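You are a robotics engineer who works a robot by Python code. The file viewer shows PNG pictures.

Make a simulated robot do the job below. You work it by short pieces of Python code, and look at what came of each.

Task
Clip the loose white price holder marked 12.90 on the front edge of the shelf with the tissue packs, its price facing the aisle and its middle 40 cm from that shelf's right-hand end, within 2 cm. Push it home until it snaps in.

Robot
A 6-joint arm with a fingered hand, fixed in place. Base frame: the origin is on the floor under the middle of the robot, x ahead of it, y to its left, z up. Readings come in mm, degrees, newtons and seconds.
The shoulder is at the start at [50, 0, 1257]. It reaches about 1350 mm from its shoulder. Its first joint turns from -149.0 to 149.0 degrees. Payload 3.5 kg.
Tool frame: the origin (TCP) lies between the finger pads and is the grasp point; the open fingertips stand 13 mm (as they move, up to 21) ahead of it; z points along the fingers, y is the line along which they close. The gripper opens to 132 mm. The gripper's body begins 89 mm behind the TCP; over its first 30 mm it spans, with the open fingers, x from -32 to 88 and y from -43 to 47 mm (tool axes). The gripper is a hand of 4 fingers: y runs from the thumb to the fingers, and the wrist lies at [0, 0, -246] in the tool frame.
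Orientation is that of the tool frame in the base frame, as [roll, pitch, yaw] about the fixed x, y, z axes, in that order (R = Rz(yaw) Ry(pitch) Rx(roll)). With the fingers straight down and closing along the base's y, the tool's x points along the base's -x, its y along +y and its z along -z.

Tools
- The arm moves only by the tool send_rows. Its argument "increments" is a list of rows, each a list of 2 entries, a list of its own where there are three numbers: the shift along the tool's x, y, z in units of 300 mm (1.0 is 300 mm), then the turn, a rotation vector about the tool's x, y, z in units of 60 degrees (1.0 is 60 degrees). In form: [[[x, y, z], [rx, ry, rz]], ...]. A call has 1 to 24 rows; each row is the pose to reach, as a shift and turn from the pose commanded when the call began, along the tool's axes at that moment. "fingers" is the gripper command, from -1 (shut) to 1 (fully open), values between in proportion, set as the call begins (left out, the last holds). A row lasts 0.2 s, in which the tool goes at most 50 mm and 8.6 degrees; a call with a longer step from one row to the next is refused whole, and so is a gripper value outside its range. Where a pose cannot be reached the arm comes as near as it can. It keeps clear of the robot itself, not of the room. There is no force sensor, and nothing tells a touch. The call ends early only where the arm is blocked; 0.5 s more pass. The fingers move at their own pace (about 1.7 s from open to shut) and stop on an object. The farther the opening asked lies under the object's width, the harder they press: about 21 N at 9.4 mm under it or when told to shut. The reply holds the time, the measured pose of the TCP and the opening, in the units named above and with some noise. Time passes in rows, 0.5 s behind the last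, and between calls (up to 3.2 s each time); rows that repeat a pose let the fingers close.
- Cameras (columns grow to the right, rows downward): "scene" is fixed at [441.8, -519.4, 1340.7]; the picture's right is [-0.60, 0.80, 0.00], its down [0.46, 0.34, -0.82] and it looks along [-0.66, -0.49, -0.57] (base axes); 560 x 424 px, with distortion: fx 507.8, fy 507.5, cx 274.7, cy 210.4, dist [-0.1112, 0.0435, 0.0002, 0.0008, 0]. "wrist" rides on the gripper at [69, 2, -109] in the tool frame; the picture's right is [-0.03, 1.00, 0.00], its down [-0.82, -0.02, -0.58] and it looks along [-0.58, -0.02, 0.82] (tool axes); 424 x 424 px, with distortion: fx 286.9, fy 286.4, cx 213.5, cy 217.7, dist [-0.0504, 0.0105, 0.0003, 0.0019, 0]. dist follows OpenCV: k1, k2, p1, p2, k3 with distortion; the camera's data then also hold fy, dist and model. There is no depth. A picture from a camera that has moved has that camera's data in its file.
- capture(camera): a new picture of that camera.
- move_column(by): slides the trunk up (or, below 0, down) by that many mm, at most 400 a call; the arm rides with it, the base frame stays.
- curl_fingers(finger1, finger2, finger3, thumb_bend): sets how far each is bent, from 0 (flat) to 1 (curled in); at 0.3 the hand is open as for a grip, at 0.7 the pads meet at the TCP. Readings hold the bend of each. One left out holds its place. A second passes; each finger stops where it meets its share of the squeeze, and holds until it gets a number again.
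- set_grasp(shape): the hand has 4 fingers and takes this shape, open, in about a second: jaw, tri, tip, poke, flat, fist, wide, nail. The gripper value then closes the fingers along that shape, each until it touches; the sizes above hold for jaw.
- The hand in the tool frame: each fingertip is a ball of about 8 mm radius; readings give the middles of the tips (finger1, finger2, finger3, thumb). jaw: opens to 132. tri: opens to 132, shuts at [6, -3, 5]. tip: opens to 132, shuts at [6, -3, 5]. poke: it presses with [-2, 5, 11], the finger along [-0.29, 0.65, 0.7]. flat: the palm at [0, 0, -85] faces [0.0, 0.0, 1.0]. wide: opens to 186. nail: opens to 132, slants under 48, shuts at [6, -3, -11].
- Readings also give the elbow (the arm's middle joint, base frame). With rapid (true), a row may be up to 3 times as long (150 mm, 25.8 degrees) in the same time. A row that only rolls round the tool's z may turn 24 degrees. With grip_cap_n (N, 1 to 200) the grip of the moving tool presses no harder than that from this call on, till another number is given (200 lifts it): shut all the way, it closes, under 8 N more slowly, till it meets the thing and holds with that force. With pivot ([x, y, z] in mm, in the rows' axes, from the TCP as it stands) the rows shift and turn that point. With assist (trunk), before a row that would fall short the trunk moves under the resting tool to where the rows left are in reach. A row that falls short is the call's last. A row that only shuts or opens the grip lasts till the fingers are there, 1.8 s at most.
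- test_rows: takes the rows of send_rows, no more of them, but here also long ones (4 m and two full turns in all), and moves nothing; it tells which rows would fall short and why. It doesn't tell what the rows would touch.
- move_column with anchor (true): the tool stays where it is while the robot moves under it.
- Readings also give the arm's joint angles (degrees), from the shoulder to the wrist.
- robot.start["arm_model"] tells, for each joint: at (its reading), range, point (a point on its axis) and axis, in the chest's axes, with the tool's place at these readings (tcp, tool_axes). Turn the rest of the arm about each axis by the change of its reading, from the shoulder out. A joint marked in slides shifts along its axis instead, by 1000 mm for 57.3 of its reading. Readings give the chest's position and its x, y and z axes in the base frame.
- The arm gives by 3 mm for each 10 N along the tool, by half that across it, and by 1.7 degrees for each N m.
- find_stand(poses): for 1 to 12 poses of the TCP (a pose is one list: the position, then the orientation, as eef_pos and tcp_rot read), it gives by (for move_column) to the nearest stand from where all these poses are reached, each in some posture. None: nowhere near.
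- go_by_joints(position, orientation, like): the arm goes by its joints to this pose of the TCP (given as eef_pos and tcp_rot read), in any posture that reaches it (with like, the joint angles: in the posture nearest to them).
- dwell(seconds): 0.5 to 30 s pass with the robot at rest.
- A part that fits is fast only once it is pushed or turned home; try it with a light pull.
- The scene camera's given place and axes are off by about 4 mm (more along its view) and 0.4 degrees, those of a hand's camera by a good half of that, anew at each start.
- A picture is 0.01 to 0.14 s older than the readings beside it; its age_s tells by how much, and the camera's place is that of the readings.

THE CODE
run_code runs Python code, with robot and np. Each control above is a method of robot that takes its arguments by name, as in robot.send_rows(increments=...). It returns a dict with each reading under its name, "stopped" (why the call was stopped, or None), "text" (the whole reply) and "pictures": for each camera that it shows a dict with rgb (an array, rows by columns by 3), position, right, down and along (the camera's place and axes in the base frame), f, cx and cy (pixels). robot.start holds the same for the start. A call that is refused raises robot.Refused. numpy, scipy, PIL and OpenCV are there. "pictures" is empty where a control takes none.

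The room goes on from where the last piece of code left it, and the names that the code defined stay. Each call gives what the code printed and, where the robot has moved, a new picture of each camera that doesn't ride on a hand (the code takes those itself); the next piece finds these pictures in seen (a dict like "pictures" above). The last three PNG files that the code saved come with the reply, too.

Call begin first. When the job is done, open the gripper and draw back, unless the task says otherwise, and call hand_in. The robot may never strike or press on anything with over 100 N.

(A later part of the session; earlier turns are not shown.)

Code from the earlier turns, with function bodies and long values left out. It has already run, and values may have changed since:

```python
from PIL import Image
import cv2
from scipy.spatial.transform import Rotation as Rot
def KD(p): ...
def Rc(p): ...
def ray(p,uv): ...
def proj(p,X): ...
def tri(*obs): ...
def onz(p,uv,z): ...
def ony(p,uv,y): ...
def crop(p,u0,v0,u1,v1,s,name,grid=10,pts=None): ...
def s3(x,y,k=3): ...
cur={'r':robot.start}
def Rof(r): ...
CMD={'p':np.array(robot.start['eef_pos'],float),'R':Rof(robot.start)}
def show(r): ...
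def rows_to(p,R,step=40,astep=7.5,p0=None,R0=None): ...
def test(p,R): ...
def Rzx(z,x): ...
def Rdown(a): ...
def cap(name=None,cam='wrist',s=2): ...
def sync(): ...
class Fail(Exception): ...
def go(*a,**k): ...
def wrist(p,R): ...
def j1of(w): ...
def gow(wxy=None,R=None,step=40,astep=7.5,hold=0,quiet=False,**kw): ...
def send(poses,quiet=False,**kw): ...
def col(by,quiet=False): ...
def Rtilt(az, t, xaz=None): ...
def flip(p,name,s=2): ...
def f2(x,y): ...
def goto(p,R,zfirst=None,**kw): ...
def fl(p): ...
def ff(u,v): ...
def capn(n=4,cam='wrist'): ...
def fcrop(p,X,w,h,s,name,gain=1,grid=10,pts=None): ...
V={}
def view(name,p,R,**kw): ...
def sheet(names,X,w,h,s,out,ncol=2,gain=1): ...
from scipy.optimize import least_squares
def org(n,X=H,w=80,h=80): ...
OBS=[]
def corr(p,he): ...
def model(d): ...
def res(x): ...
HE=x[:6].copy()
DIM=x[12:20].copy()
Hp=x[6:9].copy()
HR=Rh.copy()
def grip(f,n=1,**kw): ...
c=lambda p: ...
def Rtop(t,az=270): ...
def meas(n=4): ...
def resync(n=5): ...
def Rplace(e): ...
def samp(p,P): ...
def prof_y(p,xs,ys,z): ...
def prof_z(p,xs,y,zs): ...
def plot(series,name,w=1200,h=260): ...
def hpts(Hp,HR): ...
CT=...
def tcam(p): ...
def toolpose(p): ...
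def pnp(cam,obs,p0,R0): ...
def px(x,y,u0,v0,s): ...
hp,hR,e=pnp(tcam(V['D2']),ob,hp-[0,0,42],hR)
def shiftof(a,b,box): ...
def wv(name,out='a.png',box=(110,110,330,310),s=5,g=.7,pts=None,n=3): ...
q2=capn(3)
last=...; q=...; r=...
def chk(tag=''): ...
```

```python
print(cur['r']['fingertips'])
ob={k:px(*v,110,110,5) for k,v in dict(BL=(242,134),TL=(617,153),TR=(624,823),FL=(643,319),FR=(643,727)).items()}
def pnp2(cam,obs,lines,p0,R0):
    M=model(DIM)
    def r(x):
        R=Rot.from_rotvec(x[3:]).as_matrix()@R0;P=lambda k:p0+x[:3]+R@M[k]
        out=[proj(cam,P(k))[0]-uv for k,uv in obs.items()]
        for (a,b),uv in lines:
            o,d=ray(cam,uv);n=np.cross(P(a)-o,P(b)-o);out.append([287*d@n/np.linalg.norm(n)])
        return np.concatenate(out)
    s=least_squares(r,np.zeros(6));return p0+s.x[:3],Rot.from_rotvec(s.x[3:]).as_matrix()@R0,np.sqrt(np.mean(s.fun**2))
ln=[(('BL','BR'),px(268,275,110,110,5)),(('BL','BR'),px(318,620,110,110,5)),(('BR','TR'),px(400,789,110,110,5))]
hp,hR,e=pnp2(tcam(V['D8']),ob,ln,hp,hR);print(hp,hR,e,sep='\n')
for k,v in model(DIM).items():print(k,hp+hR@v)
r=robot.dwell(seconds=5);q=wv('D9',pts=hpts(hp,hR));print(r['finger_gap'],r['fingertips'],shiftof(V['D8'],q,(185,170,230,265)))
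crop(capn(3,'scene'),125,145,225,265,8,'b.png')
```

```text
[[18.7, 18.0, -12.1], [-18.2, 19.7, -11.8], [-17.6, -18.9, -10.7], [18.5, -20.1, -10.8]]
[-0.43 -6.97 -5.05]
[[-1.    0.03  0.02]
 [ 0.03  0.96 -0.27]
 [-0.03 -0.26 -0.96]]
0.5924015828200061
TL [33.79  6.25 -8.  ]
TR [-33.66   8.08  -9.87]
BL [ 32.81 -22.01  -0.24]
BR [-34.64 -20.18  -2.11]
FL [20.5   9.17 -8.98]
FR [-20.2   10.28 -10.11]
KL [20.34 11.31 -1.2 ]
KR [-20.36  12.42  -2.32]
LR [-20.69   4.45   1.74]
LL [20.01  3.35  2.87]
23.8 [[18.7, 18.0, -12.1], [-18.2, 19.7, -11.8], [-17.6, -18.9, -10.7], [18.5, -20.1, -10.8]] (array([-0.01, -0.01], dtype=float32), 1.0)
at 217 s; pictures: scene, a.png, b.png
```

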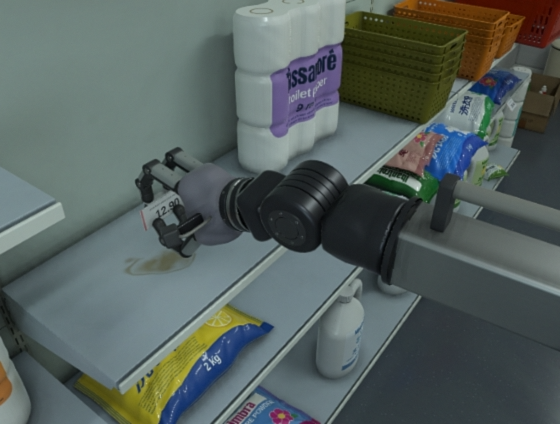

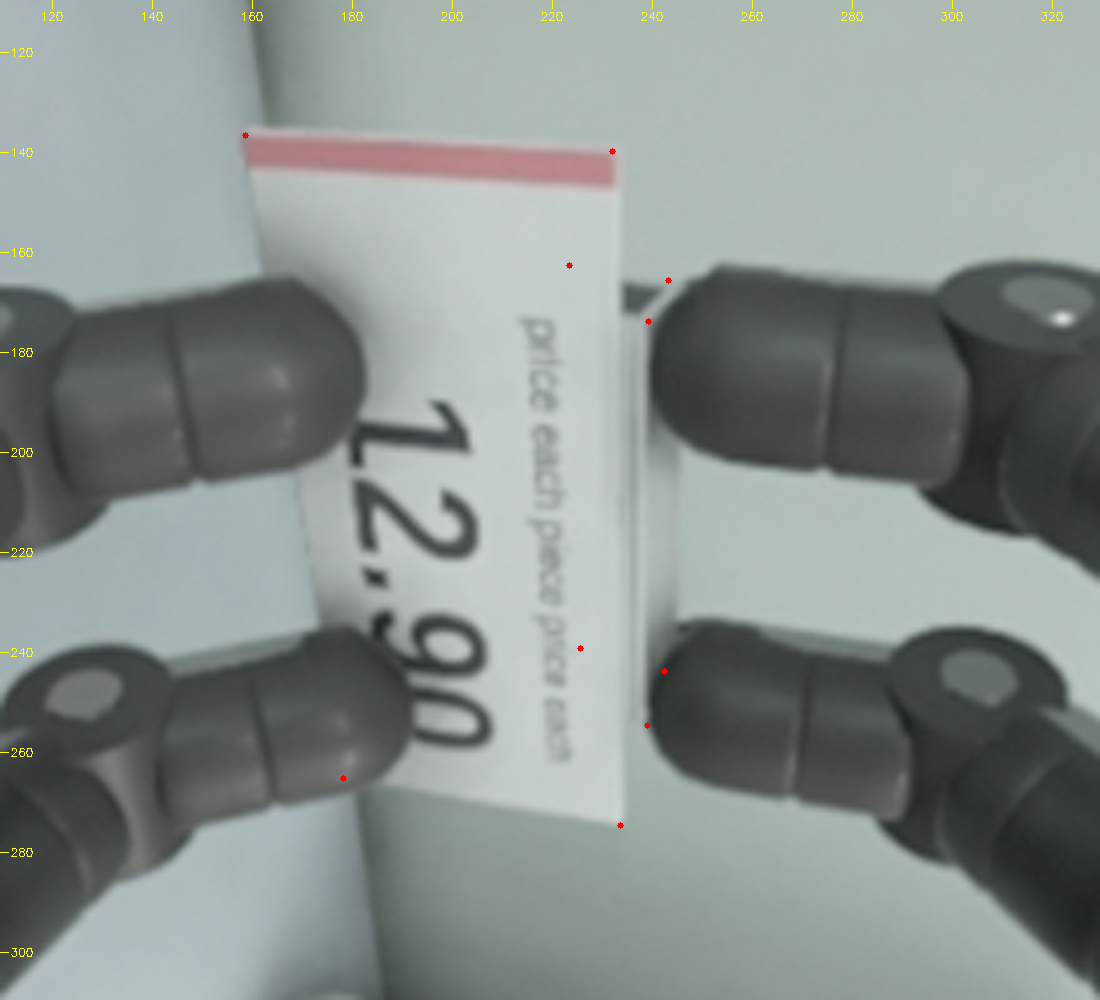

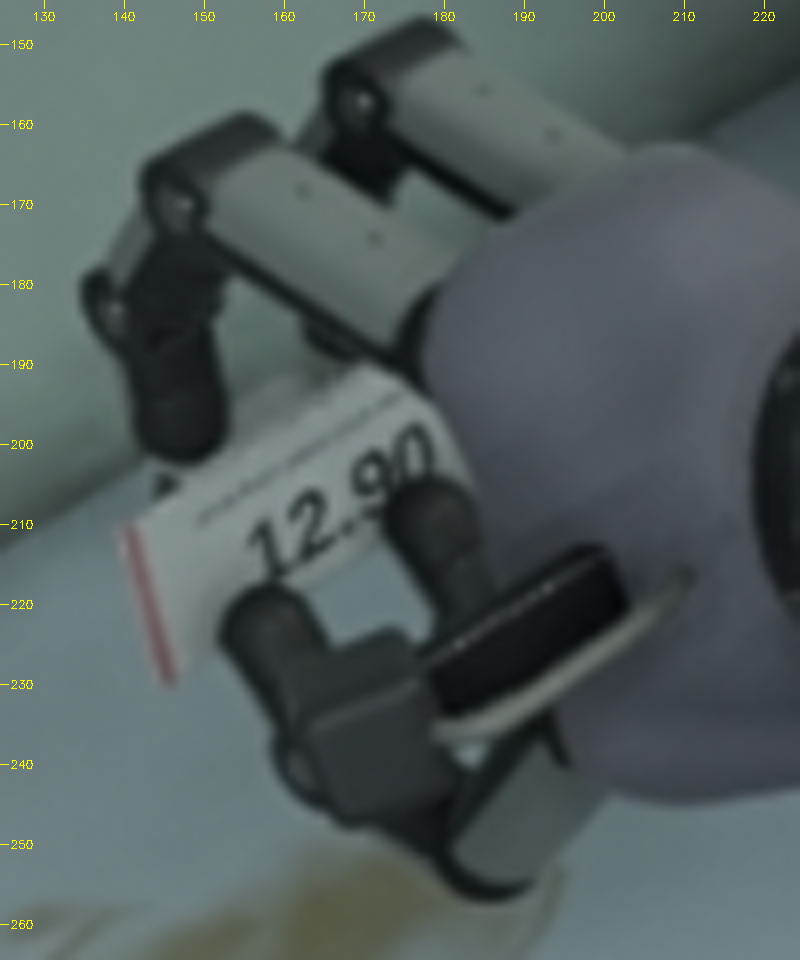

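```python
SC=6
gx,gy=np.meshgrid(np.arange(-38,38,1/SC),np.arange(18,-18,-1/SC))
def rect(cam,P,R):
    X=P+np.stack([gx.ravel(),gy.ravel(),0*gx.ravel()],1)@R.T
    uv=proj(cam,X).reshape(*gx.shape,2).astype(np.float32)
    return cv2.remap(cam['rgb'].astype(np.float32),uv[...,0],uv[...,1],cv2.INTER_CUBIC)
def feat(im):
    g=np.log(im[...,1]+10);return (cv2.GaussianBlur(g,(0,0),1.5)-cv2.GaussianBlur(g,(0,0),10)).astype(np.float32)
def g2p(X,Y): return np.array([(X+38)*SC,(18-Y)*SC])
REF=rect(c(V['B2']),Hp,HR)
VP=np.array([[-30,11],[28,11],[28,-10],[-30,-10]],float)
def normed(im,mask):
    g=np.log(im[...,1]+10);m=mask.astype(np.float32)
    a=cv2.GaussianBlur(g*m,(0,0),1.5)/(cv2.GaussianBlur(m,(0,0),1.5)+1e-6);b=cv2.GaussianBlur(g*m,(0,0),12)/(cv2.GaussianBlur(m,(0,0),12)+1e-6)
    return (a-b).astype(np.float32)
MASK=(np.abs(gx)<32.3)&(np.abs(gy)<12.8)
def match(cam,P,R,mask=None,iters=2):
    """returns picture coords of the 4 virtual texture points"""
    m=MASK if mask is None else MASK&mask
    Hm=np.eye(3)
    for it in range(iters+1):
        q=np.stack([gx.ravel(),gy.ravel(),1+0*gx.ravel()],1)@Hm.T;q=q[:,:2]/q[:,2:]
        uv=proj(cam,P+np.c_[q,0*q[:,0]]@R.T).reshape(*gx.shape,2).astype(np.float32)
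        im=cv2.remap(cam['rgb'].astype(np.float32),uv[...,0],uv[...,1],cv2.INTER_CUBIC)
        if it==iters:break
        W=np.eye(3,dtype=np.float32)
        a,b=normed(REF,m),normed(im,m)
        if it==0:
            W2=np.eye(2,3,dtype=np.float32)
            cc,W2=cv2.findTransformECC(cv2.GaussianBlur(a,(0,0),3),cv2.GaussianBlur(b,(0,0),3),W2,cv2.MOTION_AFFINE,(3,100,1e-6),m.astype(np.uint8),1);W[:2]=W2
        cc,W=cv2.findTransformECC(a,b,W,cv2.MOTION_HOMOGRAPHY,(3,100,1e-7),m.astype(np.uint8),1)
        T=np.array([[SC,0,38*SC],[0,-SC,18*SC],[0,0,1.]]);Hm=Hm@np.linalg.inv(T)@W@T
    q=np.c_[VP,np.ones(4)]@Hm.T;q=q[:,:2]/q[:,2:]
    return proj(cam,P+np.c_[q,np.zeros(4)]@R.T),cc,im
TO={};ims=[REF]
for n in ['B1','B2','B3','B4','D1','D2','A1','A2']:
    try:
        uv,cc,im=match(c(V[n]),Hp,HR,iters=3);TO[n]=uv;ims.append(im);print(n,round(cc,3),(uv-proj(c(V[n]),Hp+np.c_[VP,np.zeros(4)]@HR.T)).ravel())
    except Exception as e: print(n,'fail')
while len(ims)%3:ims.append(ims[0]*0)
Image.fromarray(np.clip(np.vstack([np.hstack(ims[i:i+3]) for i in range(0,len(ims),3)]),0,255).astype(np.uint8)).save('a.png')
```

```text
B1 0.994 [ 0.91 -0.77  0.4  -1.63  1.13 -1.66  1.45 -0.82]
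B2 1.0 [ 0. -0.  0. -0.  0.  0.  0.  0.]
B3 fail
B4 0.973 [-0.6  -1.23  0.17 -0.55 -0.26  0.34 -1.16 -0.08]
D1 fail
D2 fail
A1 0.958 [-0.32  0.67 -0.48  0.43  0.43  0.83  0.21  0.91]
A2 0.9 [ 1.13 -1.11  1.7  -1.94  2.47 -1.76  1.76 -1.15]
at 217 s; pictures: a.png
```

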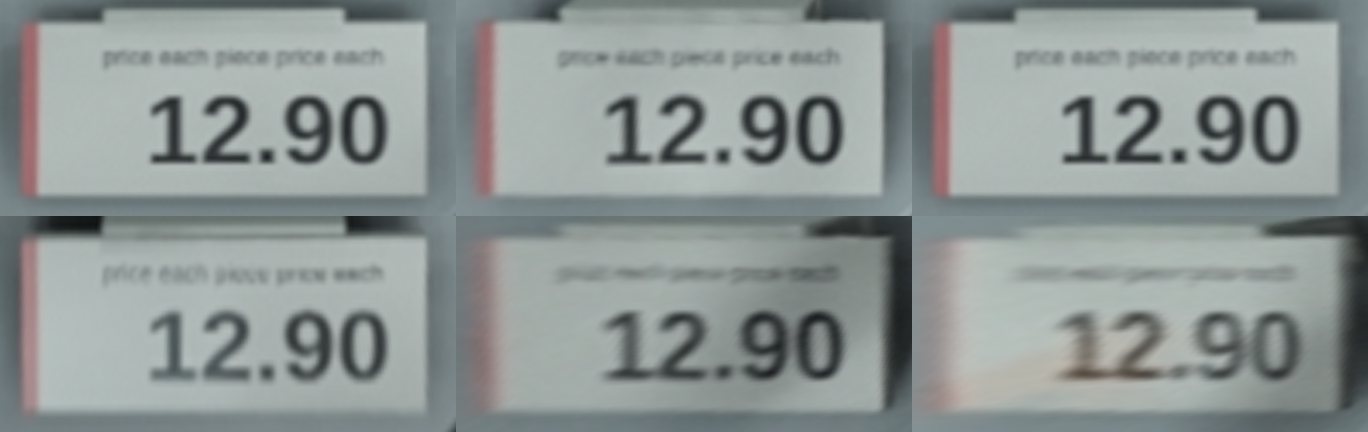

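```python
seeds={'B3':{k:uv for n,k,uv in OBS if n=='B3'},
'D1':{k:px(*v,110,80,5) for k,v in dict(BL=(357,151),TL=(635,172),TR=(623,746),BR=(404,700)).items()},
'D2':{k:px(*v,110,120,5) for k,v in dict(BL=(322,72),TL=(690,106),TR=(660,784),BR=(388,716)).items()}}
ims=[]
for n,ob in seeds.items():
    P,R,e=pnp(c(V[n]),ob,Hp,HR)
    uv,cc,im=match(c(V[n]),P,R,iters=3);TO[n]=uv;ims.append(im);print(n,round(cc,3))
Image.fromarray(np.clip(np.hstack(ims),0,255).astype(np.uint8)).save('a.png')
nm=list(TO)
def res2(x):
    he=x[:6];Rh=Rot.from_rotvec(x[9:12]).as_matrix();T=np.r_[x[12:14],x[14],0,x[15:19]]
    # texture points: free affine+ small corrections of VP
    Q=VP*x[12:14]+np.array([[0,0],[0,0],x[14:16],x[16:18]])
    out=[];cams={}
    for i,n in enumerate(nm):
        d=x[20+6*i:26+6*i];p=V[n];tp,tR=toolpose(p)
        Rn=Rot.from_rotvec(d[3:],degrees=True).as_matrix();pos=tp+d[:3]+Rn@(np.array(p['position'])-tp);Rr=Rn@Rc(p)
        cams[n]=corr(dict(p,position=pos,right=Rr[:,0],down=Rr[:,1],along=Rr[:,2]),he)
        sg=.6 if n in('A1','A2') else .25
        out+=list(((proj(cams[n],x[6:9]+np.c_[Q,np.zeros(4)]@Rh.T)-TO[n])/sg).ravel())
        out+=list(d[:3]/.7)+list(d[3:]/.15);cams[n]['tp']=tp+d[:3]
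    out+=list(he[:3]/2.5)+list(he[3:]/.3)+list(x[18:20])
    out+=[(cams['D1']['tp'][2]-cams['D2']['tp'][2]-41.5)/.4,(cams['A1']['tp'][2]-cams['A2']['tp'][2]-32)/.3]
    out+=list((cams['A1']['tp'][:2]-cams['A2']['tp'][:2])/.2)
    return np.array(out)
x0=np.r_[HE,Hp,Rot.from_matrix(HR).as_rotvec(),1,1,np.zeros(6),np.zeros(6*len(nm))]
so=least_squares(res2,x0);x=so.x;sd=np.sqrt(np.diag(np.linalg.inv(so.jac.T@so.jac)))
np.set_printoptions(precision=3)
print('he',x[:6],sd[:6]);print('pos',x[6:9],sd[6:9]);Rh=Rot.from_rotvec(x[9:12]).as_matrix();print(np.degrees(np.arctan2(Rh[1,0],Rh[0,0])),np.degrees(np.arcsin(Rh[2,:2])));print('scale',x[12:18],sd[12:18],'chi2',2*so.cost,len(so.fun)-len(x))
print(nm);print(x[20:].reshape(-1,6))
np.set_printoptions(precision=2)
```

```text
B3 0.994
D1 0.993
D2 0.989
code38:28: RuntimeWarning: invalid value encountered in sqrt
  so=least_squares(res2,x0);x=so.x;sd=np.sqrt(np.diag(np.linalg.inv(so.jac.T@so.jac)))
he [-0.072 -2.121 -5.498  0.008 -0.17  -0.121] [0.296 0.784 1.256 0.136 0.171 0.221]
pos [  65.22  -996.053  827.093] [nan nan nan]
137.96779663786685 [-0.077 20.859]
scale [   1.033   -4.544    0.003 -117.132    0.069 -117.173] [nan nan nan nan nan nan] chi2 59.08389207291638 56
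['B1', 'B2', 'B4', 'A1', 'A2', 'B3', 'D1', 'D2']
[[ 0.215 -0.498 -0.222 -0.001 -0.012 -0.183]
 [-0.508  0.38   0.396  0.036  0.036  0.061]
 [-0.207  1.54  -0.344 -0.011 -0.036  0.311]
 [-0.142  0.229 -0.501  0.028 -0.    -0.033]
 [-0.376 -0.453  0.171 -0.007  0.001 -0.06 ]
 [ 0.089 -0.561  0.15   0.     0.009  0.333]
 [-0.065 -1.513 -0.512 -0.08  -0.    -0.258]
 [ 0.994  0.876  0.862  0.03   0.045 -0.185]]
at 217 s; pictures: a.png
```

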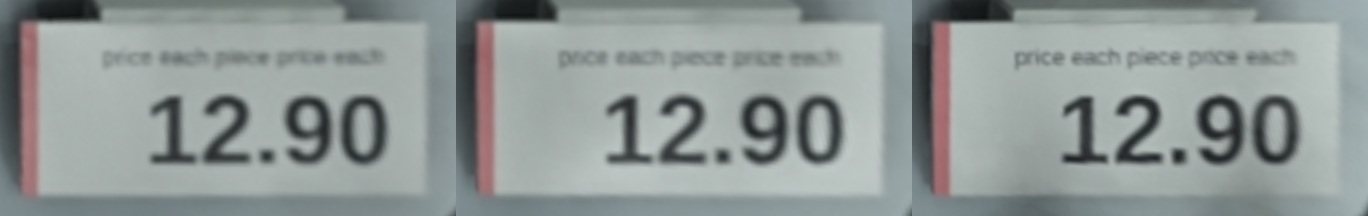

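```python
def edge_pts(p,kind,xs,guess,sign,y=None,z=None,rng=1.8):
    """subpixel picture points of a rail edge; kind 'y' scans y on plane z, 'z' scans z on plane y"""
    out=[]
    for x0 in xs:
        t=np.arange(guess-rng,guess+rng,.05);xx=np.arange(x0-6,x0+6.1,1.)
        v=prof_y(p,xx,t,z) if kind=='y' else prof_z(p,xx,y,t)
        g=np.gradient(v)*sign;g=np.clip(g-0.5*g.max(),0,None);t0=(g*t).sum()/g.sum()
        out.append(proj(p,[x0,t0,z] if kind=='y' else [x0,y,t0])[0])
    return out
xs3=[615,655,695]
LINES=[]
# (view, edge, points): FB front-bottom, BT back-top of rail, FR front face seen edge-on, TOP top face seen edge-on
LINES+=[('C2','BT',edge_pts(c(V['C2']),'y',xs3,-908.7,1,z=658,rng=2)),('C2','FT',edge_pts(c(V['C2']),'y',xs3,-904.4,1,z=658,rng=1.3))]
LINES+=[('C3','BT',edge_pts(c(V['C3']),'y',xs3,-907.2,1,z=658)),('C3','FB',edge_pts(c(V['C3']),'y',xs3,-898,1,z=658,rng=1.5))]
LINES+=[('C5','FB',edge_pts(c(V['C5']),'z',xs3,641.7,1,y=-904.5)),('C5','FT',edge_pts(c(V['C5']),'z',xs3,658.8,-1,y=-904.5,rng=1.3))]
LINES+=[('C4','FB',edge_pts(c(V['C4']),'z',[575,655,735],640.5,1,y=-904.5)),('C4','BT',edge_pts(c(V['C4']),'z',[575,655,735],658.1,-1,y=-904.5,rng=1.3))]
nm2=nm+['C2','C3','C4','C5']
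def railpt(k,r): 
    yf,zt,th,hh=r
    return dict(FT=(yf,zt),BT=(yf-th,zt),FB=(yf,zt-hh))[k]
def lineres(cam,yz,uv):
    o,d=ray(cam,uv);a=np.array([0,*yz]);n=np.cross(a-o,[1,0,0]);return 287*d@n/np.linalg.norm(n)
def mkcam(p,d,he):
    tp,tR=toolpose(p);Rn=Rot.from_rotvec(d[3:],degrees=True).as_matrix();pos=tp+d[:3]+Rn@(np.array(p['position'])-tp);Rr=Rn@Rc(p)
    q=corr(dict(p,position=pos,right=Rr[:,0],down=Rr[:,1],along=Rr[:,2]),he);q['tp']=tp+d[:3];return q
def res3(x):
    he=x[:6];Rh=Rot.from_rotvec(x[9:12]).as_matrix()
    Q=VP@np.array([[x[12],0],[x[14],x[13]]]);Q=Q*(1+x[15]*Q[:,1:2]/1000)
    out=[];cams={}
    for i,n in enumerate(nm2):
        d=x[20+6*i:26+6*i];cams[n]=mkcam(V[n],d,he)
        if n in TO: out+=list(((proj(cams[n],x[6:9]+np.c_[Q,np.zeros(4)]@Rh.T)-TO[n])/(.6 if n[0]=='A' else .25)).ravel())
        out+=list(d[:3]/.7)+list(d[3:]/.15)
    for n,k,pts in LINES:
        out+=[lineres(cams[n],railpt(k,x[16:20]),uv)/.7 for uv in pts]
    out+=list(he[:3]/2.5)+list(he[3:]/.3)
    out+=[(cams['D1']['tp'][2]-cams['D2']['tp'][2]-41.5)/.4,(cams['A1']['tp'][2]-cams['A2']['tp'][2]-32)/.3,Rh[2,0]/.002]
    out+=list((cams['A1']['tp'][:2]-cams['A2']['tp'][:2])/.2)
    return np.array(out)
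x0=np.r_[HE,Hp,Rot.from_matrix(HR).as_rotvec(),1,1,0,0,-904.5,658,4.5,17.5,np.zeros(6*len(nm2))]
so=least_squares(res3,x0);x=so.x;sd=np.sqrt(np.diag(np.linalg.inv(so.jac.T@so.jac)))
np.set_printoptions(precision=3)
print('he',x[:6],sd[:6]);print('pos',x[6:9],sd[6:9]);Rh=Rot.from_rotvec(x[9:12]).as_matrix();print(np.degrees(np.arctan2(Rh[1,0],Rh[0,0])),np.degrees(np.arcsin(Rh[2,:2])));print('scale',x[12:16],sd[12:16],'chi2',2*so.cost,len(so.fun)-len(x))
print('rail',x[16:20],sd[16:20])
print(nm2);print(x[20:].reshape(-1,6))
np.set_printoptions(precision=2);XB=x.copy()
```

```text
he [ 0.1   -2.399 -5.198  0.006 -0.241  0.064] [0.556 0.868 1.232 0.171 0.174 0.126]
pos [ 103.654 -953.481  804.89 ] [0.286 0.279 1.032]
137.79420291656936 [-0.023 20.838]
scale [ 1.032  1.034 -0.001  0.052] [0.009 0.009 0.003 0.095] chi2 65.388306546381 79
rail [-905.249  657.634    4.049   16.872] [0.939 0.786 0.266 0.309]
['B1', 'B2', 'B4', 'A1', 'A2', 'B3', 'D1', 'D2', 'C2', 'C3', 'C4', 'C5']
[[ 0.266 -0.6   -0.242  0.    -0.009 -0.183]
 [-0.557  0.359  0.404  0.043  0.045  0.079]
 [-0.099  1.542 -0.323 -0.012 -0.043  0.309]
 [-0.229  0.208 -0.588  0.02   0.021 -0.051]
 [-0.445 -0.459  0.095 -0.     0.002 -0.067]
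 [ 0.122 -0.499  0.195  0.005  0.01   0.335]
 [-0.049 -1.459 -0.46  -0.076  0.002 -0.257]
 [ 0.991  0.908  0.918  0.037  0.051 -0.183]
 [ 0.    -0.004 -0.028 -0.    -0.    -0.034]
 [-0.     0.161 -0.013  0.015 -0.002 -0.004]
 [ 0.    -0.021  0.453 -0.02   0.003  0.004]
 [-0.    -0.136 -0.412  0.015 -0.041 -0.002]]
at 217 s; pictures: none, as the robot has not moved
```

```python
HE=XB[:6].copy();DIM0=DIM.copy();DIM=DIM0*1.033
QT=VP@np.array([[XB[12],0],[XB[14],XB[13]]]);QT=np.c_[QT*(1+XB[15]*QT[:,1:2]/1000),np.zeros(4)]
def inhand(q,hp,hR,dbg=None):
    cam=tcam(q);o=cam['position']
    P=o+(hp-o)/1.033   # old-scale stand-in with the same projection
    im=rect(cam,P,hR);g=im.mean(2)
    # mask out fingers: project tip balls and distal links
    X=P+np.stack([gx.ravel(),gy.ravel(),0*gx.ravel()],1)@hR.T;d=X-o;d/=np.linalg.norm(d,axis=1)[:,None]
    m=np.ones(gx.size,bool)
    for t in np.array(cur['r']['fingertips']):
        for k in (0,5,10):
            b=t+[0,np.sign(t[1])*k,0]-o;m&=np.linalg.norm(np.cross(d,b),axis=1)>10.3
    m=m.reshape(gx.shape)
    uv,cc,im=match(cam,P,hR,mask=m,iters=3)
    def r(x): return (proj(cam,hp+x[:3]+QT@(Rot.from_rotvec(x[3:]).as_matrix()@hR).T)-uv).ravel()
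    s=least_squares(r,np.zeros(6))
    if dbg: Image.fromarray(np.clip(np.vstack([im,im*(m&MASK)[...,None]]),0,255).astype(np.uint8)).save(dbg)
    return hp+s.x[:3],Rot.from_rotvec(s.x[3:]).as_matrix()@hR,cc,np.sqrt(np.mean(s.fun**2))
ob={k:px(*v,110,110,5) for k,v in dict(BL=(242,134),TL=(617,153),TR=(624,823),FL=(643,319),FR=(643,727)).items()}
hp,hR,e=pnp2(tcam(V['D9']),ob,ln,hp,hR);print(hp,hR,e,sep='\n')
hp,hR,cc,e=inhand(V['D9'],hp,hR,'b.png');print(hp,hR,cc,e,np.degrees(np.arcsin(hR[2,1])),sep='\n')
for k,v in model(DIM).items():print(k,hp+hR@v)
q=V['D9'];crop(dict(tcam(q),rgb=np.clip((q['rgb']/255.)**.7*270,0,255).astype(np.uint8)),110,110,330,310,5,'a.png',grid=20,pts=np.vstack([hpts(hp,hR),cur['r']['fingertips']]))
```

```text
[ 0.08 -7.58 -4.04]
[[-1.    0.03  0.03]
 [ 0.02  0.96 -0.27]
 [-0.03 -0.27 -0.96]]
0.5924015828200203
[ 0.82 -7.29 -6.7 ]
[[-1.    0.01 -0.01]
 [ 0.01  0.96 -0.27]
 [ 0.   -0.27 -0.96]]
0.9871370144952102
0.034114614944622396
-15.53688108192741
TL [ 35.88   6.81 -10.82]
TR [-33.84   7.79 -10.71]
BL [ 35.48 -22.37  -2.7 ]
BR [-34.24 -21.39  -2.59]
FL [ 22.1    9.65 -11.43]
FR [-19.98  10.24 -11.37]
KL [22.14 11.88 -3.4 ]
KR [-19.93  12.48  -3.33]
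LR [-20.04   4.26   0.89]
LL [22.03  3.66  0.83]
at 217 s; pictures: b.png, a.png
```

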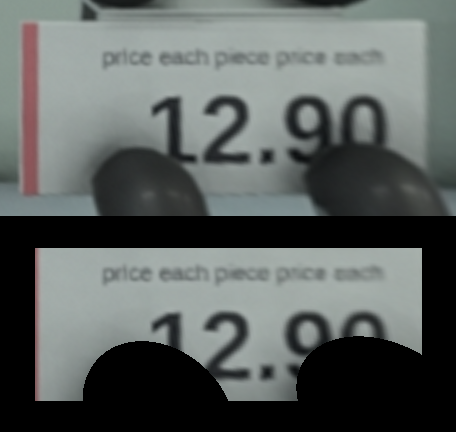

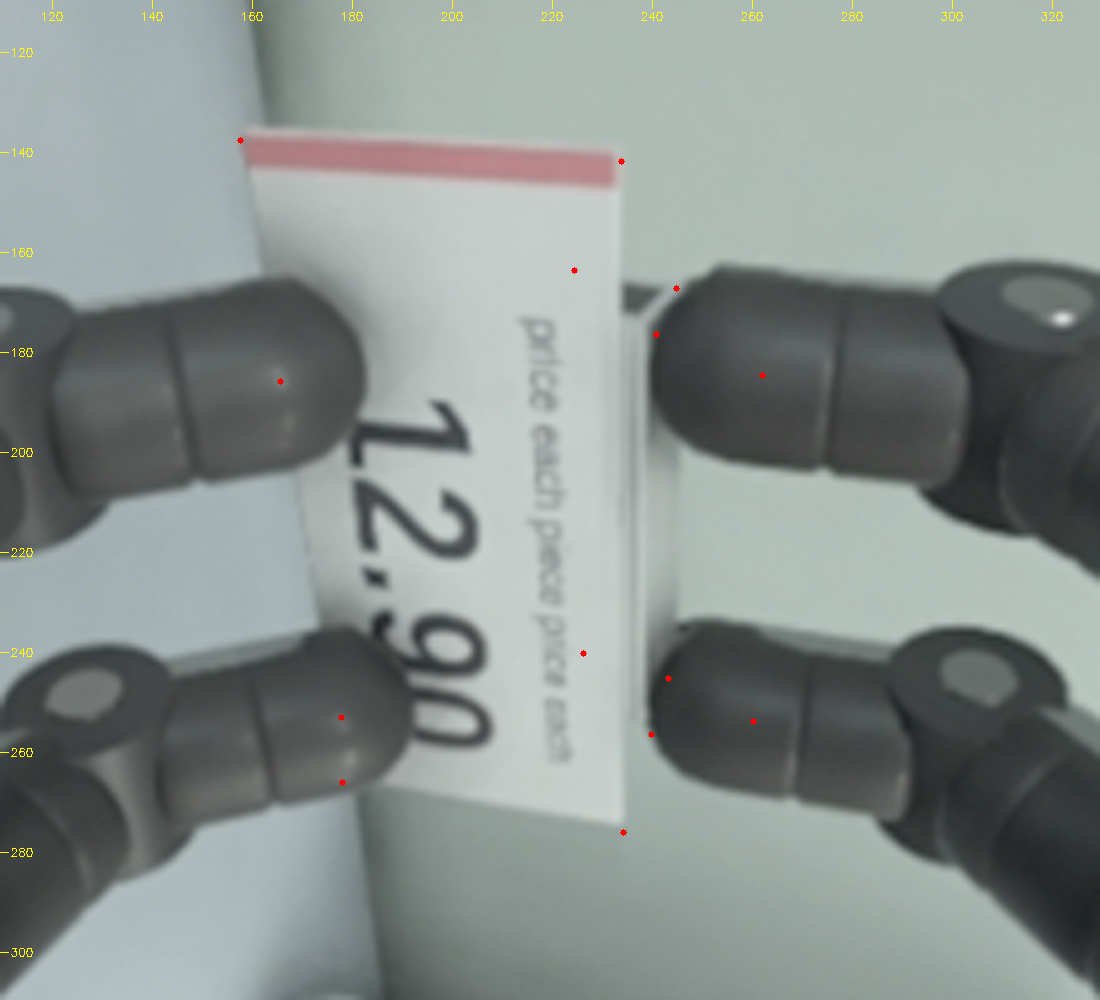

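```python
def Rhold(tilt):  # wanted holder axes in the base frame, top leaning to the shelf by tilt
    R=np.stack([[-1,0,0],[0,0,1],[0,1,0]],1).astype(float)
    return Rot.from_rotvec([np.radians(tilt),0,0]).as_matrix()@R
print(Rhold(2))
RT=Rhold(2)@hR.T
def ih(dbg=None,n=2):
    global hp,hR
    q=capn(n);hp,hR,cc,e=inhand(q,hp,hR,dbg)
    print('in hand',hp,'tilt',np.degrees(np.arcsin(hR[2,1])).round(2),'roll',np.degrees(np.arcsin(hR[1:,0])),'cc',round(cc,3),round(e,2),'gap',cur['r']['finger_gap']);return q
gow([95,-555],step=20,quiet=True);ih()
gow([380,-555],step=25,quiet=True)
gow([653,-555],RT,step=25,astep=3,quiet=True);ih()
dz=(660-(RT@hp)[2])-CMD['p'][2];print(dz)
col(dz);V['E0']=ih()
Image.fromarray(np.rot90(V['E0']['rgb'])).resize((848,848),Image.BICUBIC).save('a.png')
```

```text
[[-1.    0.    0.  ]
 [ 0.   -0.03  1.  ]
 [ 0.    1.    0.03]]
in hand [ 0.95 -7.49 -6.72] tilt -14.83 roll [1.18 0.22] cc 0.987 0.07 gap 23.1
in hand [ 0.9  -7.63 -6.47] tilt -14.5 roll [1.52 0.15] cc 0.988 0.06 gap 23.0
-313.33120551425816
t 230.7 pos [654.2, -790.4, 667.6] rot [107.0, -1.0, -0.7] gap 23.1 j [42.5, 0.0, 9.7, 9.8, -67.5, -50.1, 76.2] chest z 739.4 stop None
   err [ 1.59 -0.45  2.29]
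in hand [ 0.87 -7.64 -6.43] tilt -14.48 roll [1.54 0.12] cc 0.985 0.05 gap 23.1
at 231 s; pictures: scene, a.png
```

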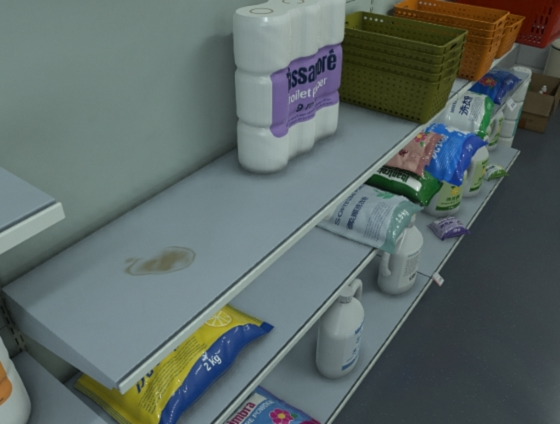

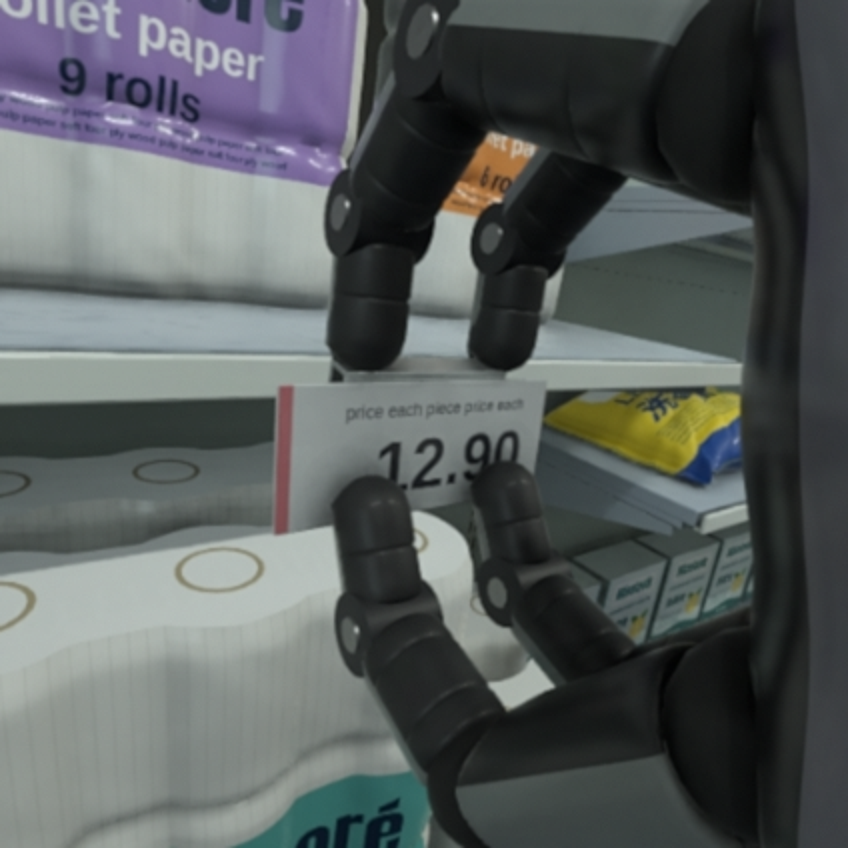

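```python
RT=Rhold(2)@hR.T
# remove the small standing offset between my command and the readings
p,R=np.array(cur['r']['eef_pos']),Rof(cur['r']);print(p-CMD['p'],Rot.from_matrix(R@CMD['R'].T).as_rotvec(degrees=True))
gow(wrist([653,-872,0],RT),RT,step=15,astep=2)
LOG=[]
def snap(name):
    q=capn(3);V[name]=q;tp,tR=toolpose(q);LOG.append((name,CMD['p'].copy(),CMD['R'].copy()))
    print(name,'cmd',CMD['p'],'off',tp-CMD['p'],Rot.from_matrix(tR@CMD['R'].T).as_rotvec(degrees=True));return q
snap('E1');col(45,quiet=True);snap('E2');col(45,quiet=True);snap('E3');col(-65,quiet=True);snap('E4');col(-25,quiet=True);snap('E5')
ims=[]
for n in ('E1','E2','E3','E4'):
    im=cv2.resize(V[n]['rgb'],None,fx=1.5,fy=1.5,interpolation=cv2.INTER_CUBIC)
    for yz in ((-905.2,640.8),(-909.3,657.6)):
        for u,v in proj(c(V[n]),[[x,*yz] for x in range(500,800,20)]):cv2.circle(im,(int((u+.5)*1.5),int((v+.5)*1.5)),1,(255,0,0),-1)
    ims.append(np.rot90(im))
Image.fromarray(np.vstack([np.hstack(ims[:2]),np.hstack(ims[2:])])).save('a.png')
```

```text
[ 1.59 -0.45  2.29] [-0.54 -0.25 -0.38]
t 232.4 pos [654.4, -871.9, 672.0] rot [106.3, -1.6, -0.8] gap 23.1 j [46.4, 0.0, 11.3, 11.5, -67.3, -46.1, 75.5] chest z 739.7 stop None
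   err [1.4  0.1  2.33] 0.35
E1 cmd [ 653.   -872.    669.67] off [1.53 0.73 3.23] [-0.27 -0.04 -0.17]
E2 cmd [ 653.   -872.    714.67] off [2.1  1.19 3.79] [-0.16 -0.07 -0.25]
E3 cmd [ 653.   -872.    759.67] off [2.53 0.4  3.92] [-0.3  -0.01 -0.16]
E4 cmd [ 653.   -872.    694.67] off [1.84 0.2  3.39] [-0.36 -0.13 -0.19]
E5 cmd [ 653.   -872.    669.67] off [2.56 1.48 4.69] [-0.04  0.02 -0.19]
at 237 s; pictures: scene, a.png
```

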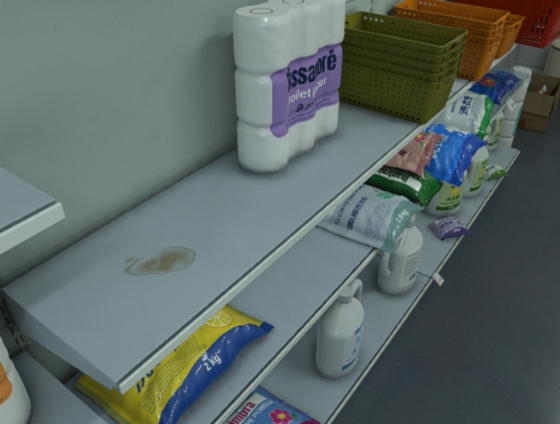

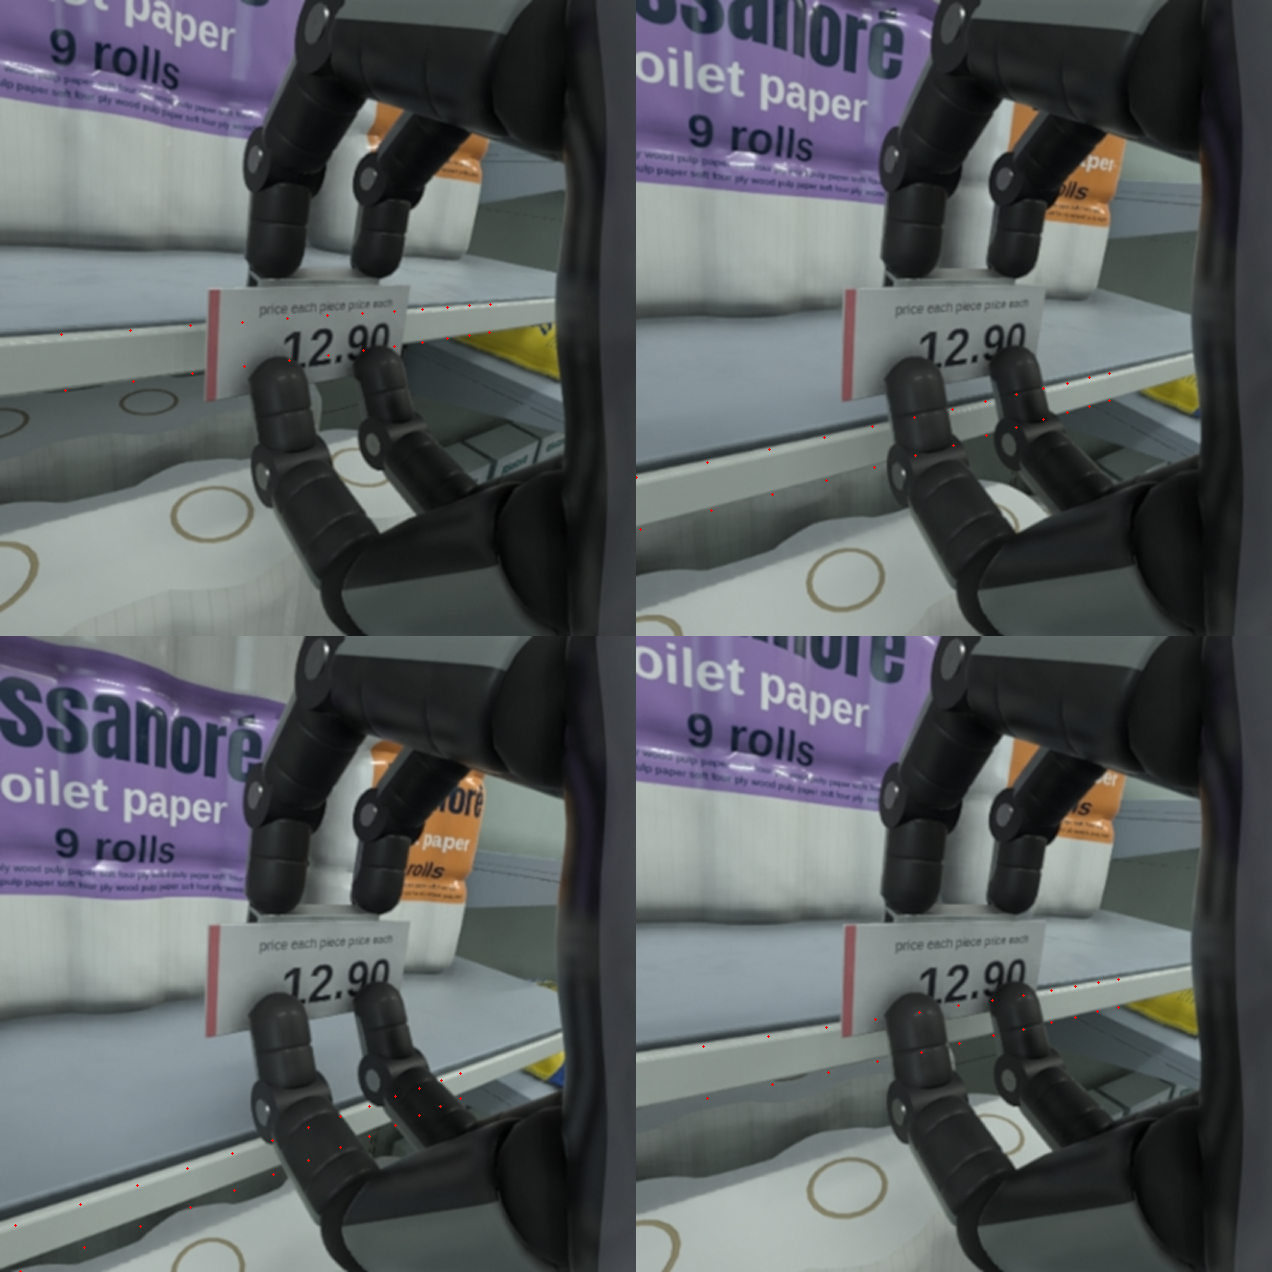

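```python
def cmdcam(q,p,R):
    t=corr(CT,HE);return dict(q,position=p+R@t['position'],right=R@t['right'],down=R@t['down'],along=R@t['along'])
def redge(q,xs_,yz,sign,rng=2.2,half=4):
    cam=c(q);out=[]
    for x0 in xs_:
        t=np.arange(yz[1]-rng,yz[1]+rng,.04);v=prof_z(cam,np.arange(x0-half,x0+half+.1,1.),yz[0],t)
        g=np.gradient(v)*sign;g=np.clip(g-0.5*g.max(),0,None);t0=(g*t).sum()/g.sum()
        out.append(proj(cam,[x0,yz[0],t0])[0])
    return out
FBp,BTp=(-905.2,640.8),(-909.3,657.6)
XS={'E1':dict(FB=[690,705,720,545,530],BT=[690,705,720,540,500,450]),'E5':dict(FB=[690,705,720,545,530],BT=[690,705,720,540,500,450]),
'E2':dict(FB=[680,700,720,735,540,520],BT=[670,690,710,730,540,500,450]),'E3':dict(FB=[670,690,710,730],BT=[670,690,710,730,480,450]),'E4':dict(FB=[670,690,710,730,540,520],BT=[690,705,720,540,500,450])}
EL=[]
for n,pc,Rcm in LOG:
    cam=cmdcam(V[n],pc,Rcm)
    for k,yz,sg in (('FB',FBp,1),('BT',BTp,-1)):
        for x0,uv in zip(XS[n][k],redge(V[n],XS[n][k],yz,sg)): EL.append((n,k,x0,cam,uv))
def rres(x,EL,th=4.05):
    yf,zt,hh,yaw,roll=x;dv=np.array([1,np.radians(yaw),np.radians(roll)]);out=[]
    for n,k,x0,cam,uv in EL:
        a=np.array([653,yf,zt-hh]) if k=='FB' else np.array([653,yf-th,zt])
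        o,d=ray(cam,uv);nn=np.cross(a-o,dv);out.append(287*d@nn/np.linalg.norm(nn))
    return np.array(out)
so=least_squares(lambda x:rres(x,EL),[-905,655,17,0,0],loss='soft_l1',f_scale=.3);print(so.x)
for n in XS: print(n,[ (k,x0,round(float(e),1)) for (m,k,x0,_,_),e in zip(EL,so.fun) if m==n])
RAILC=so.x.copy()
ih();Rw=CMD['R']@hR;print(Rw,CMD['p']+CMD['R']@hp)
for k,v in model(DIM).items():print(k,CMD['p']+CMD['R']@(hp+hR@v))
```

```text
[-905.77  654.66   16.23    0.24    0.01]
E1 [('FB', 690, 0.2), ('FB', 705, 0.4), ('FB', 720, -0.2), ('FB', 545, -0.1), ('FB', 530, -0.0), ('BT', 690, 0.1), ('BT', 705, -0.1), ('BT', 720, -0.0), ('BT', 540, 0.1), ('BT', 500, 0.1), ('BT', 450, 0.2)]
E5 [('FB', 690, -0.2), ('FB', 705, -0.1), ('FB', 720, -0.2), ('FB', 545, -0.5), ('FB', 530, -0.6), ('BT', 690, -0.5), ('BT', 705, -0.7), ('BT', 720, -0.6), ('BT', 540, -0.3), ('BT', 500, -0.4), ('BT', 450, -0.1)]
E2 [('FB', 680, 0.5), ('FB', 700, 0.5), ('FB', 720, 0.4), ('FB', 735, 0.4), ('FB', 540, -0.1), ('FB', 520, -0.1), ('BT', 670, 0.2), ('BT', 690, 0.1), ('BT', 710, 0.1), ('BT', 730, 0.2), ('BT', 540, 0.0), ('BT', 500, 0.1), ('BT', 450, 0.1)]
E3 [('FB', 670, -2.8), ('FB', 690, -0.9), ('FB', 710, -0.8), ('FB', 730, -0.7), ('BT', 670, -0.1), ('BT', 690, -0.1), ('BT', 710, -0.2), ('BT', 730, -0.4), ('BT', 480, -0.0), ('BT', 450, -0.0)]
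E4 [('FB', 670, 0.4), ('FB', 690, 0.0), ('FB', 710, 0.3), ('FB', 730, 0.2), ('FB', 540, -0.0), ('FB', 520, -0.0), ('BT', 690, 0.2), ('BT', 705, 0.2), ('BT', 720, 0.1), ('BT', 540, 0.3), ('BT', 500, 0.3), ('BT', 450, 0.3)]
in hand [ 0.89 -7.65 -6.43] tilt -14.46 roll [1.55 0.13] cc 0.988 0.07 gap 23.1
[[-1.    0.   -0.  ]
 [-0.   -0.04  1.  ]
 [ 0.    1.    0.04]] [ 654.11 -863.67  664.19]
TL [ 688.97 -864.19  679.31]
TR [ 619.25 -864.21  679.33]
BL [ 688.97 -863.13  649.05]
BR [ 619.24 -863.15  649.06]
FL [ 675.15 -864.39  682.03]
FR [ 633.07 -864.4   682.04]
KL [ 675.15 -872.72  681.74]
KR [ 633.07 -872.73  681.75]
LR [ 633.07 -874.28  672.64]
LL [ 675.15 -874.27  672.63]
at 237 s; pictures: none, as the robot has not moved
```

```python
def mv(dx=0,dy=0,**kw):
    w=wrist(CMD['p'],CMD['R']);return gow(w+[dx,dy,0],quiet=True,**kw)
def status(name=None,out=None):
    q=ih(n=3);cam=cmdcam(q,CMD['p'],CMD['R']);tp,tR=toolpose(q)
    # rail edges beside the holder, taken as lying at the known y: their height tells the hand's real height
    res_=[]
    for k,yz,sg,yy,zz in (('FB',FBp,1,RAILC[0],RAILC[1]-RAILC[2]),('BT',BTp,-1,RAILC[0]-4.05,RAILC[1])):
        zs_=[ony(cam,uv,yy)[2]-zz for uv in redge(q,[698,708,718,590,575],yz,sg,half=3)];res_.append(np.round(zs_,1))
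    Lc=CMD['p']+CMD['R']@(hp+hR@np.mean([model(DIM)['LL'],model(DIM)['LR']],0))
    print('   cmd',CMD['p'],'read off',tp-CMD['p'],'rail dz',*res_,'leg tip',Lc)
    if name:V[name]=q
    if out:
        im=np.clip((q['rgb']/255.)**.75*290,0,255).astype(np.uint8)[60:360,130:310]
        Image.fromarray(np.rot90(cv2.resize(im,None,fx=5,fy=5,interpolation=cv2.INTER_CUBIC))).save(out)
    return q
mv(-2.9,-20,step=8);col(-11,quiet=True);status()
mv(0,-14,step=4);status()
mv(0,-5.1,step=2);status('F1','a.png')
```

```text
in hand [ 0.89 -7.64 -6.44] tilt -14.46 roll [1.56 0.14] cc 0.987 0.06 gap 23.1
   cmd [ 650.1  -892.    658.67] read off [1.37 1.15 3.68] rail dz [ 0.3  0.1 -0.   0.3  0.4] [0.4 0.4 0.4 0.7 0.7] leg tip [ 651.22 -894.27  661.63]
in hand [ 0.89 -7.64 -6.44] tilt -14.49 roll [1.56 0.13] cc 0.987 0.05 gap 23.1
   cmd [ 650.1  -906.    658.67] read off [1.77 1.38 3.4 ] rail dz [0.4 0.4 0.4 0.2 0.3] [0.2 0.1 0.1 0.5 0.5] leg tip [ 651.21 -908.27  661.64]
in hand [ 0.89 -7.64 -6.44] tilt -14.48 roll [1.55 0.14] cc 0.988 0.05 gap 23.1
   cmd [ 650.1  -911.1   658.67] read off [2.93 2.51 3.29] rail dz [1.  1.  1.  0.9 0.9] [0.6 0.6 0.6 1.  0.9] leg tip [ 651.21 -913.37  661.64]
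at 241 s; pictures: scene, a.png
```

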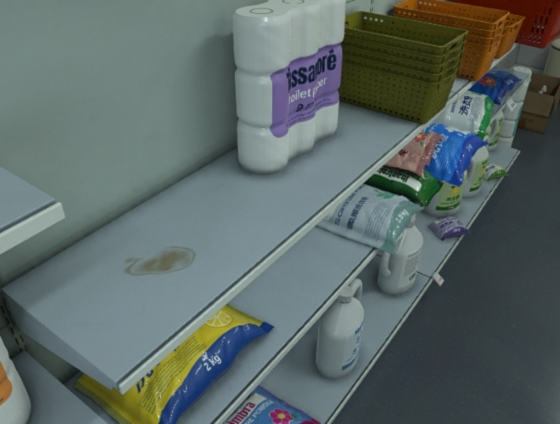

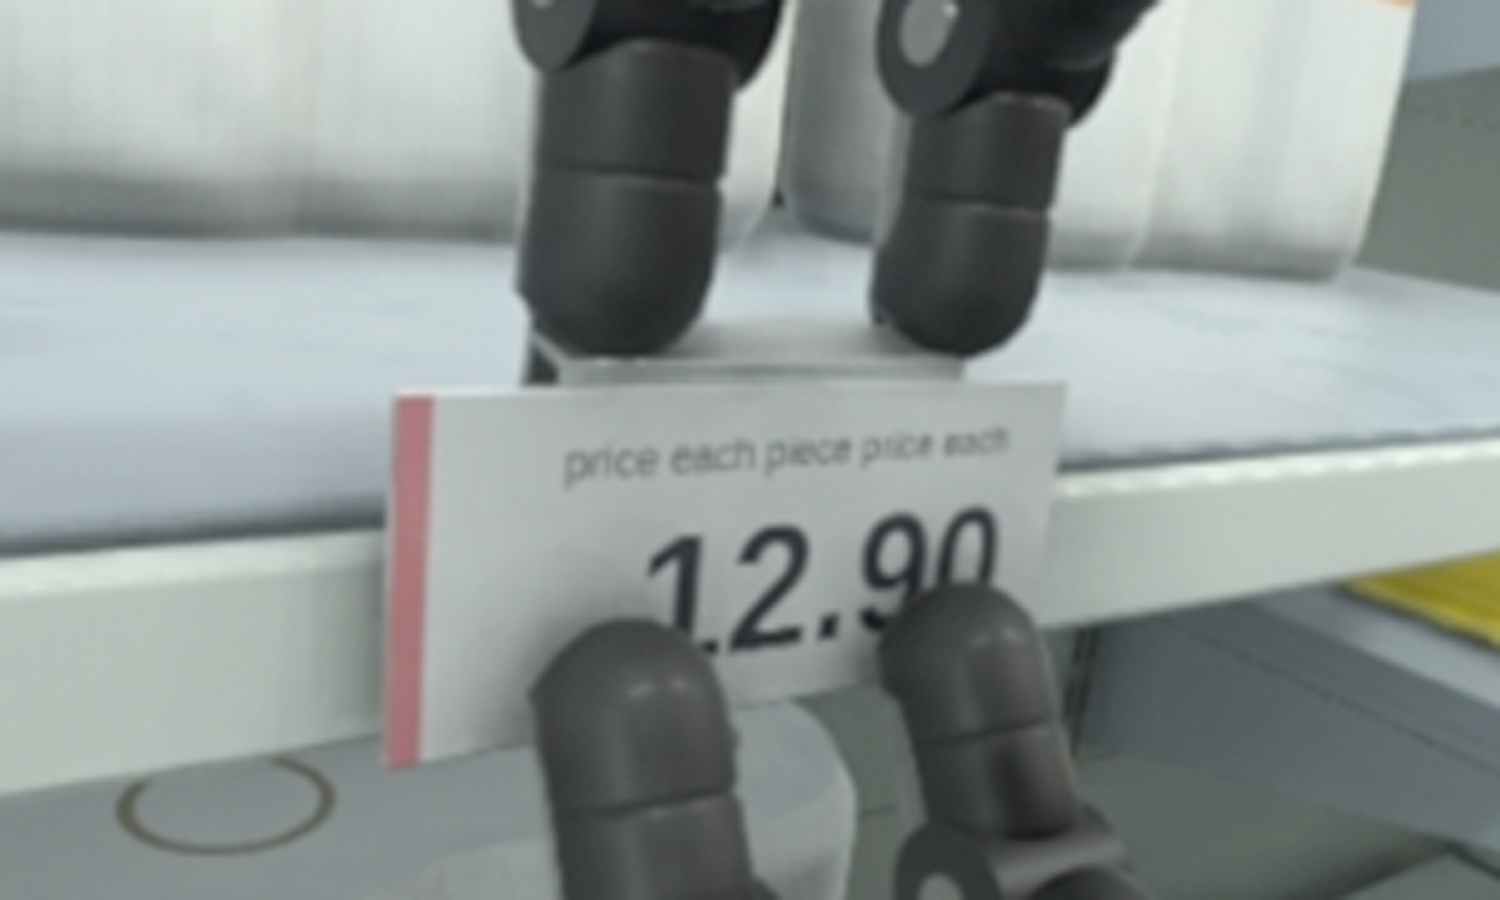

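```python
mv(0,4,step=2);status()
for i in range(5):
    r=mv(0,-1,hold=1);status();print('   tips',r['fingertips'],r['joint angles'])
```

```text
in hand [ 0.87 -7.64 -6.42] tilt -14.47 roll [1.55 0.11] cc 0.987 0.05 gap 23.1
   cmd [ 650.1  -907.1   658.67] read off [3.48 0.6  2.89] rail dz [0.5 0.4 0.4 0.2 0.3] [0.2 0.2 0.1 0.4 0.5] leg tip [ 651.19 -909.39  661.63]
in hand [ 0.88 -7.65 -6.42] tilt -14.49 roll [1.56 0.13] cc 0.988 0.06 gap 23.1
code43:8: RuntimeWarning: invalid value encountered in scalar divide
  g=np.gradient(v)*sign;g=np.clip(g-0.5*g.max(),0,None);t0=(g*t).sum()/g.sum()
   cmd [ 650.1  -908.1   658.67] read off [ 2.72 -0.99  4.51] rail dz [ nan -5.  -4.7 -0.7 -1.7] [-0.  -0.1 -0.1  0.1  0.1] leg tip [ 651.2  -910.39  661.63]
   tips [[18.3, 17.1, -11.7], [-17.7, 17.3, -12.4], [-17.6, -18.9, -10.7], [17.6, -18.3, -11.3]] [48.1, 0.0, 12.0, 12.2, -66.6, -44.7, 74.5]
in hand [ 0.87 -7.65 -6.41] tilt -14.46 roll [1.57 0.12] cc 0.987 0.06 gap 23.1
   cmd [ 650.1  -909.1   658.67] read off [2.95 0.16 4.21] rail dz [-0.1 -0.3 -0.4  0.   0.1] [0.2 0.2 0.2 0.5 0.6] leg tip [ 651.2  -911.4   661.62]
   tips [[18.3, 17.1, -11.7], [-17.7, 17.3, -12.4], [-17.6, -18.9, -10.7], [17.6, -18.3, -11.3]] [48.1, 0.0, 12.1, 12.2, -66.6, -44.6, 74.5]
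in hand [ 0.88 -7.64 -6.43] tilt -14.46 roll [1.56 0.13] cc 0.987 0.06 gap 23.1
   cmd [ 650.1  -910.1   658.67] read off [2.95 1.16 4.21] rail dz [0.4 0.2 0.1 0.5 0.6] [0.6 0.6 0.5 0.8 0.9] leg tip [ 651.21 -912.38  661.63]
   tips [[18.3, 17.1, -11.7], [-17.7, 17.3, -12.4], [-17.6, -18.9, -10.7], [17.6, -18.3, -11.3]] [48.1, 0.0, 12.1, 12.2, -66.6, -44.6, 74.5]
in hand [ 0.88 -7.64 -6.42] tilt -14.48 roll [1.56 0.12] cc 0.987 0.05 gap 23.1
   cmd [ 650.1  -911.1   658.67] read off [2.07 0.15 3.59] rail dz [0.4 0.4 0.4 0.4 0.5] [0.4 0.3 0.3 0.6 0.7] leg tip [ 651.2  -913.38  661.63]
   tips [[18.3, 17.1, -11.7], [-17.7, 17.3, -12.4], [-17.6, -18.9, -10.7], [17.6, -18.3, -11.3]] [48.2, 0.0, 12.1, 12.2, -66.5, -44.5, 74.4]
in hand [ 0.89 -7.64 -6.44] tilt -14.49 roll [1.56 0.14] cc 0.988 0.05 gap 23.1
   cmd [ 650.1  -912.1   658.67] read off [3.92 0.43 3.26] rail dz [0.7 0.7 0.7 0.5 0.7] [0.4 0.3 0.3 0.6 0.7] leg tip [ 651.21 -914.36  661.64]
   tips [[18.3, 17.1, -11.7], [-17.7, 17.3, -12.4], [-17.6, -18.9, -10.7], [17.6, -18.3, -11.3]] [48.2, 0.0, 12.1, 12.3, -66.5, -44.5, 74.4]
at 244 s; pictures: scene
```

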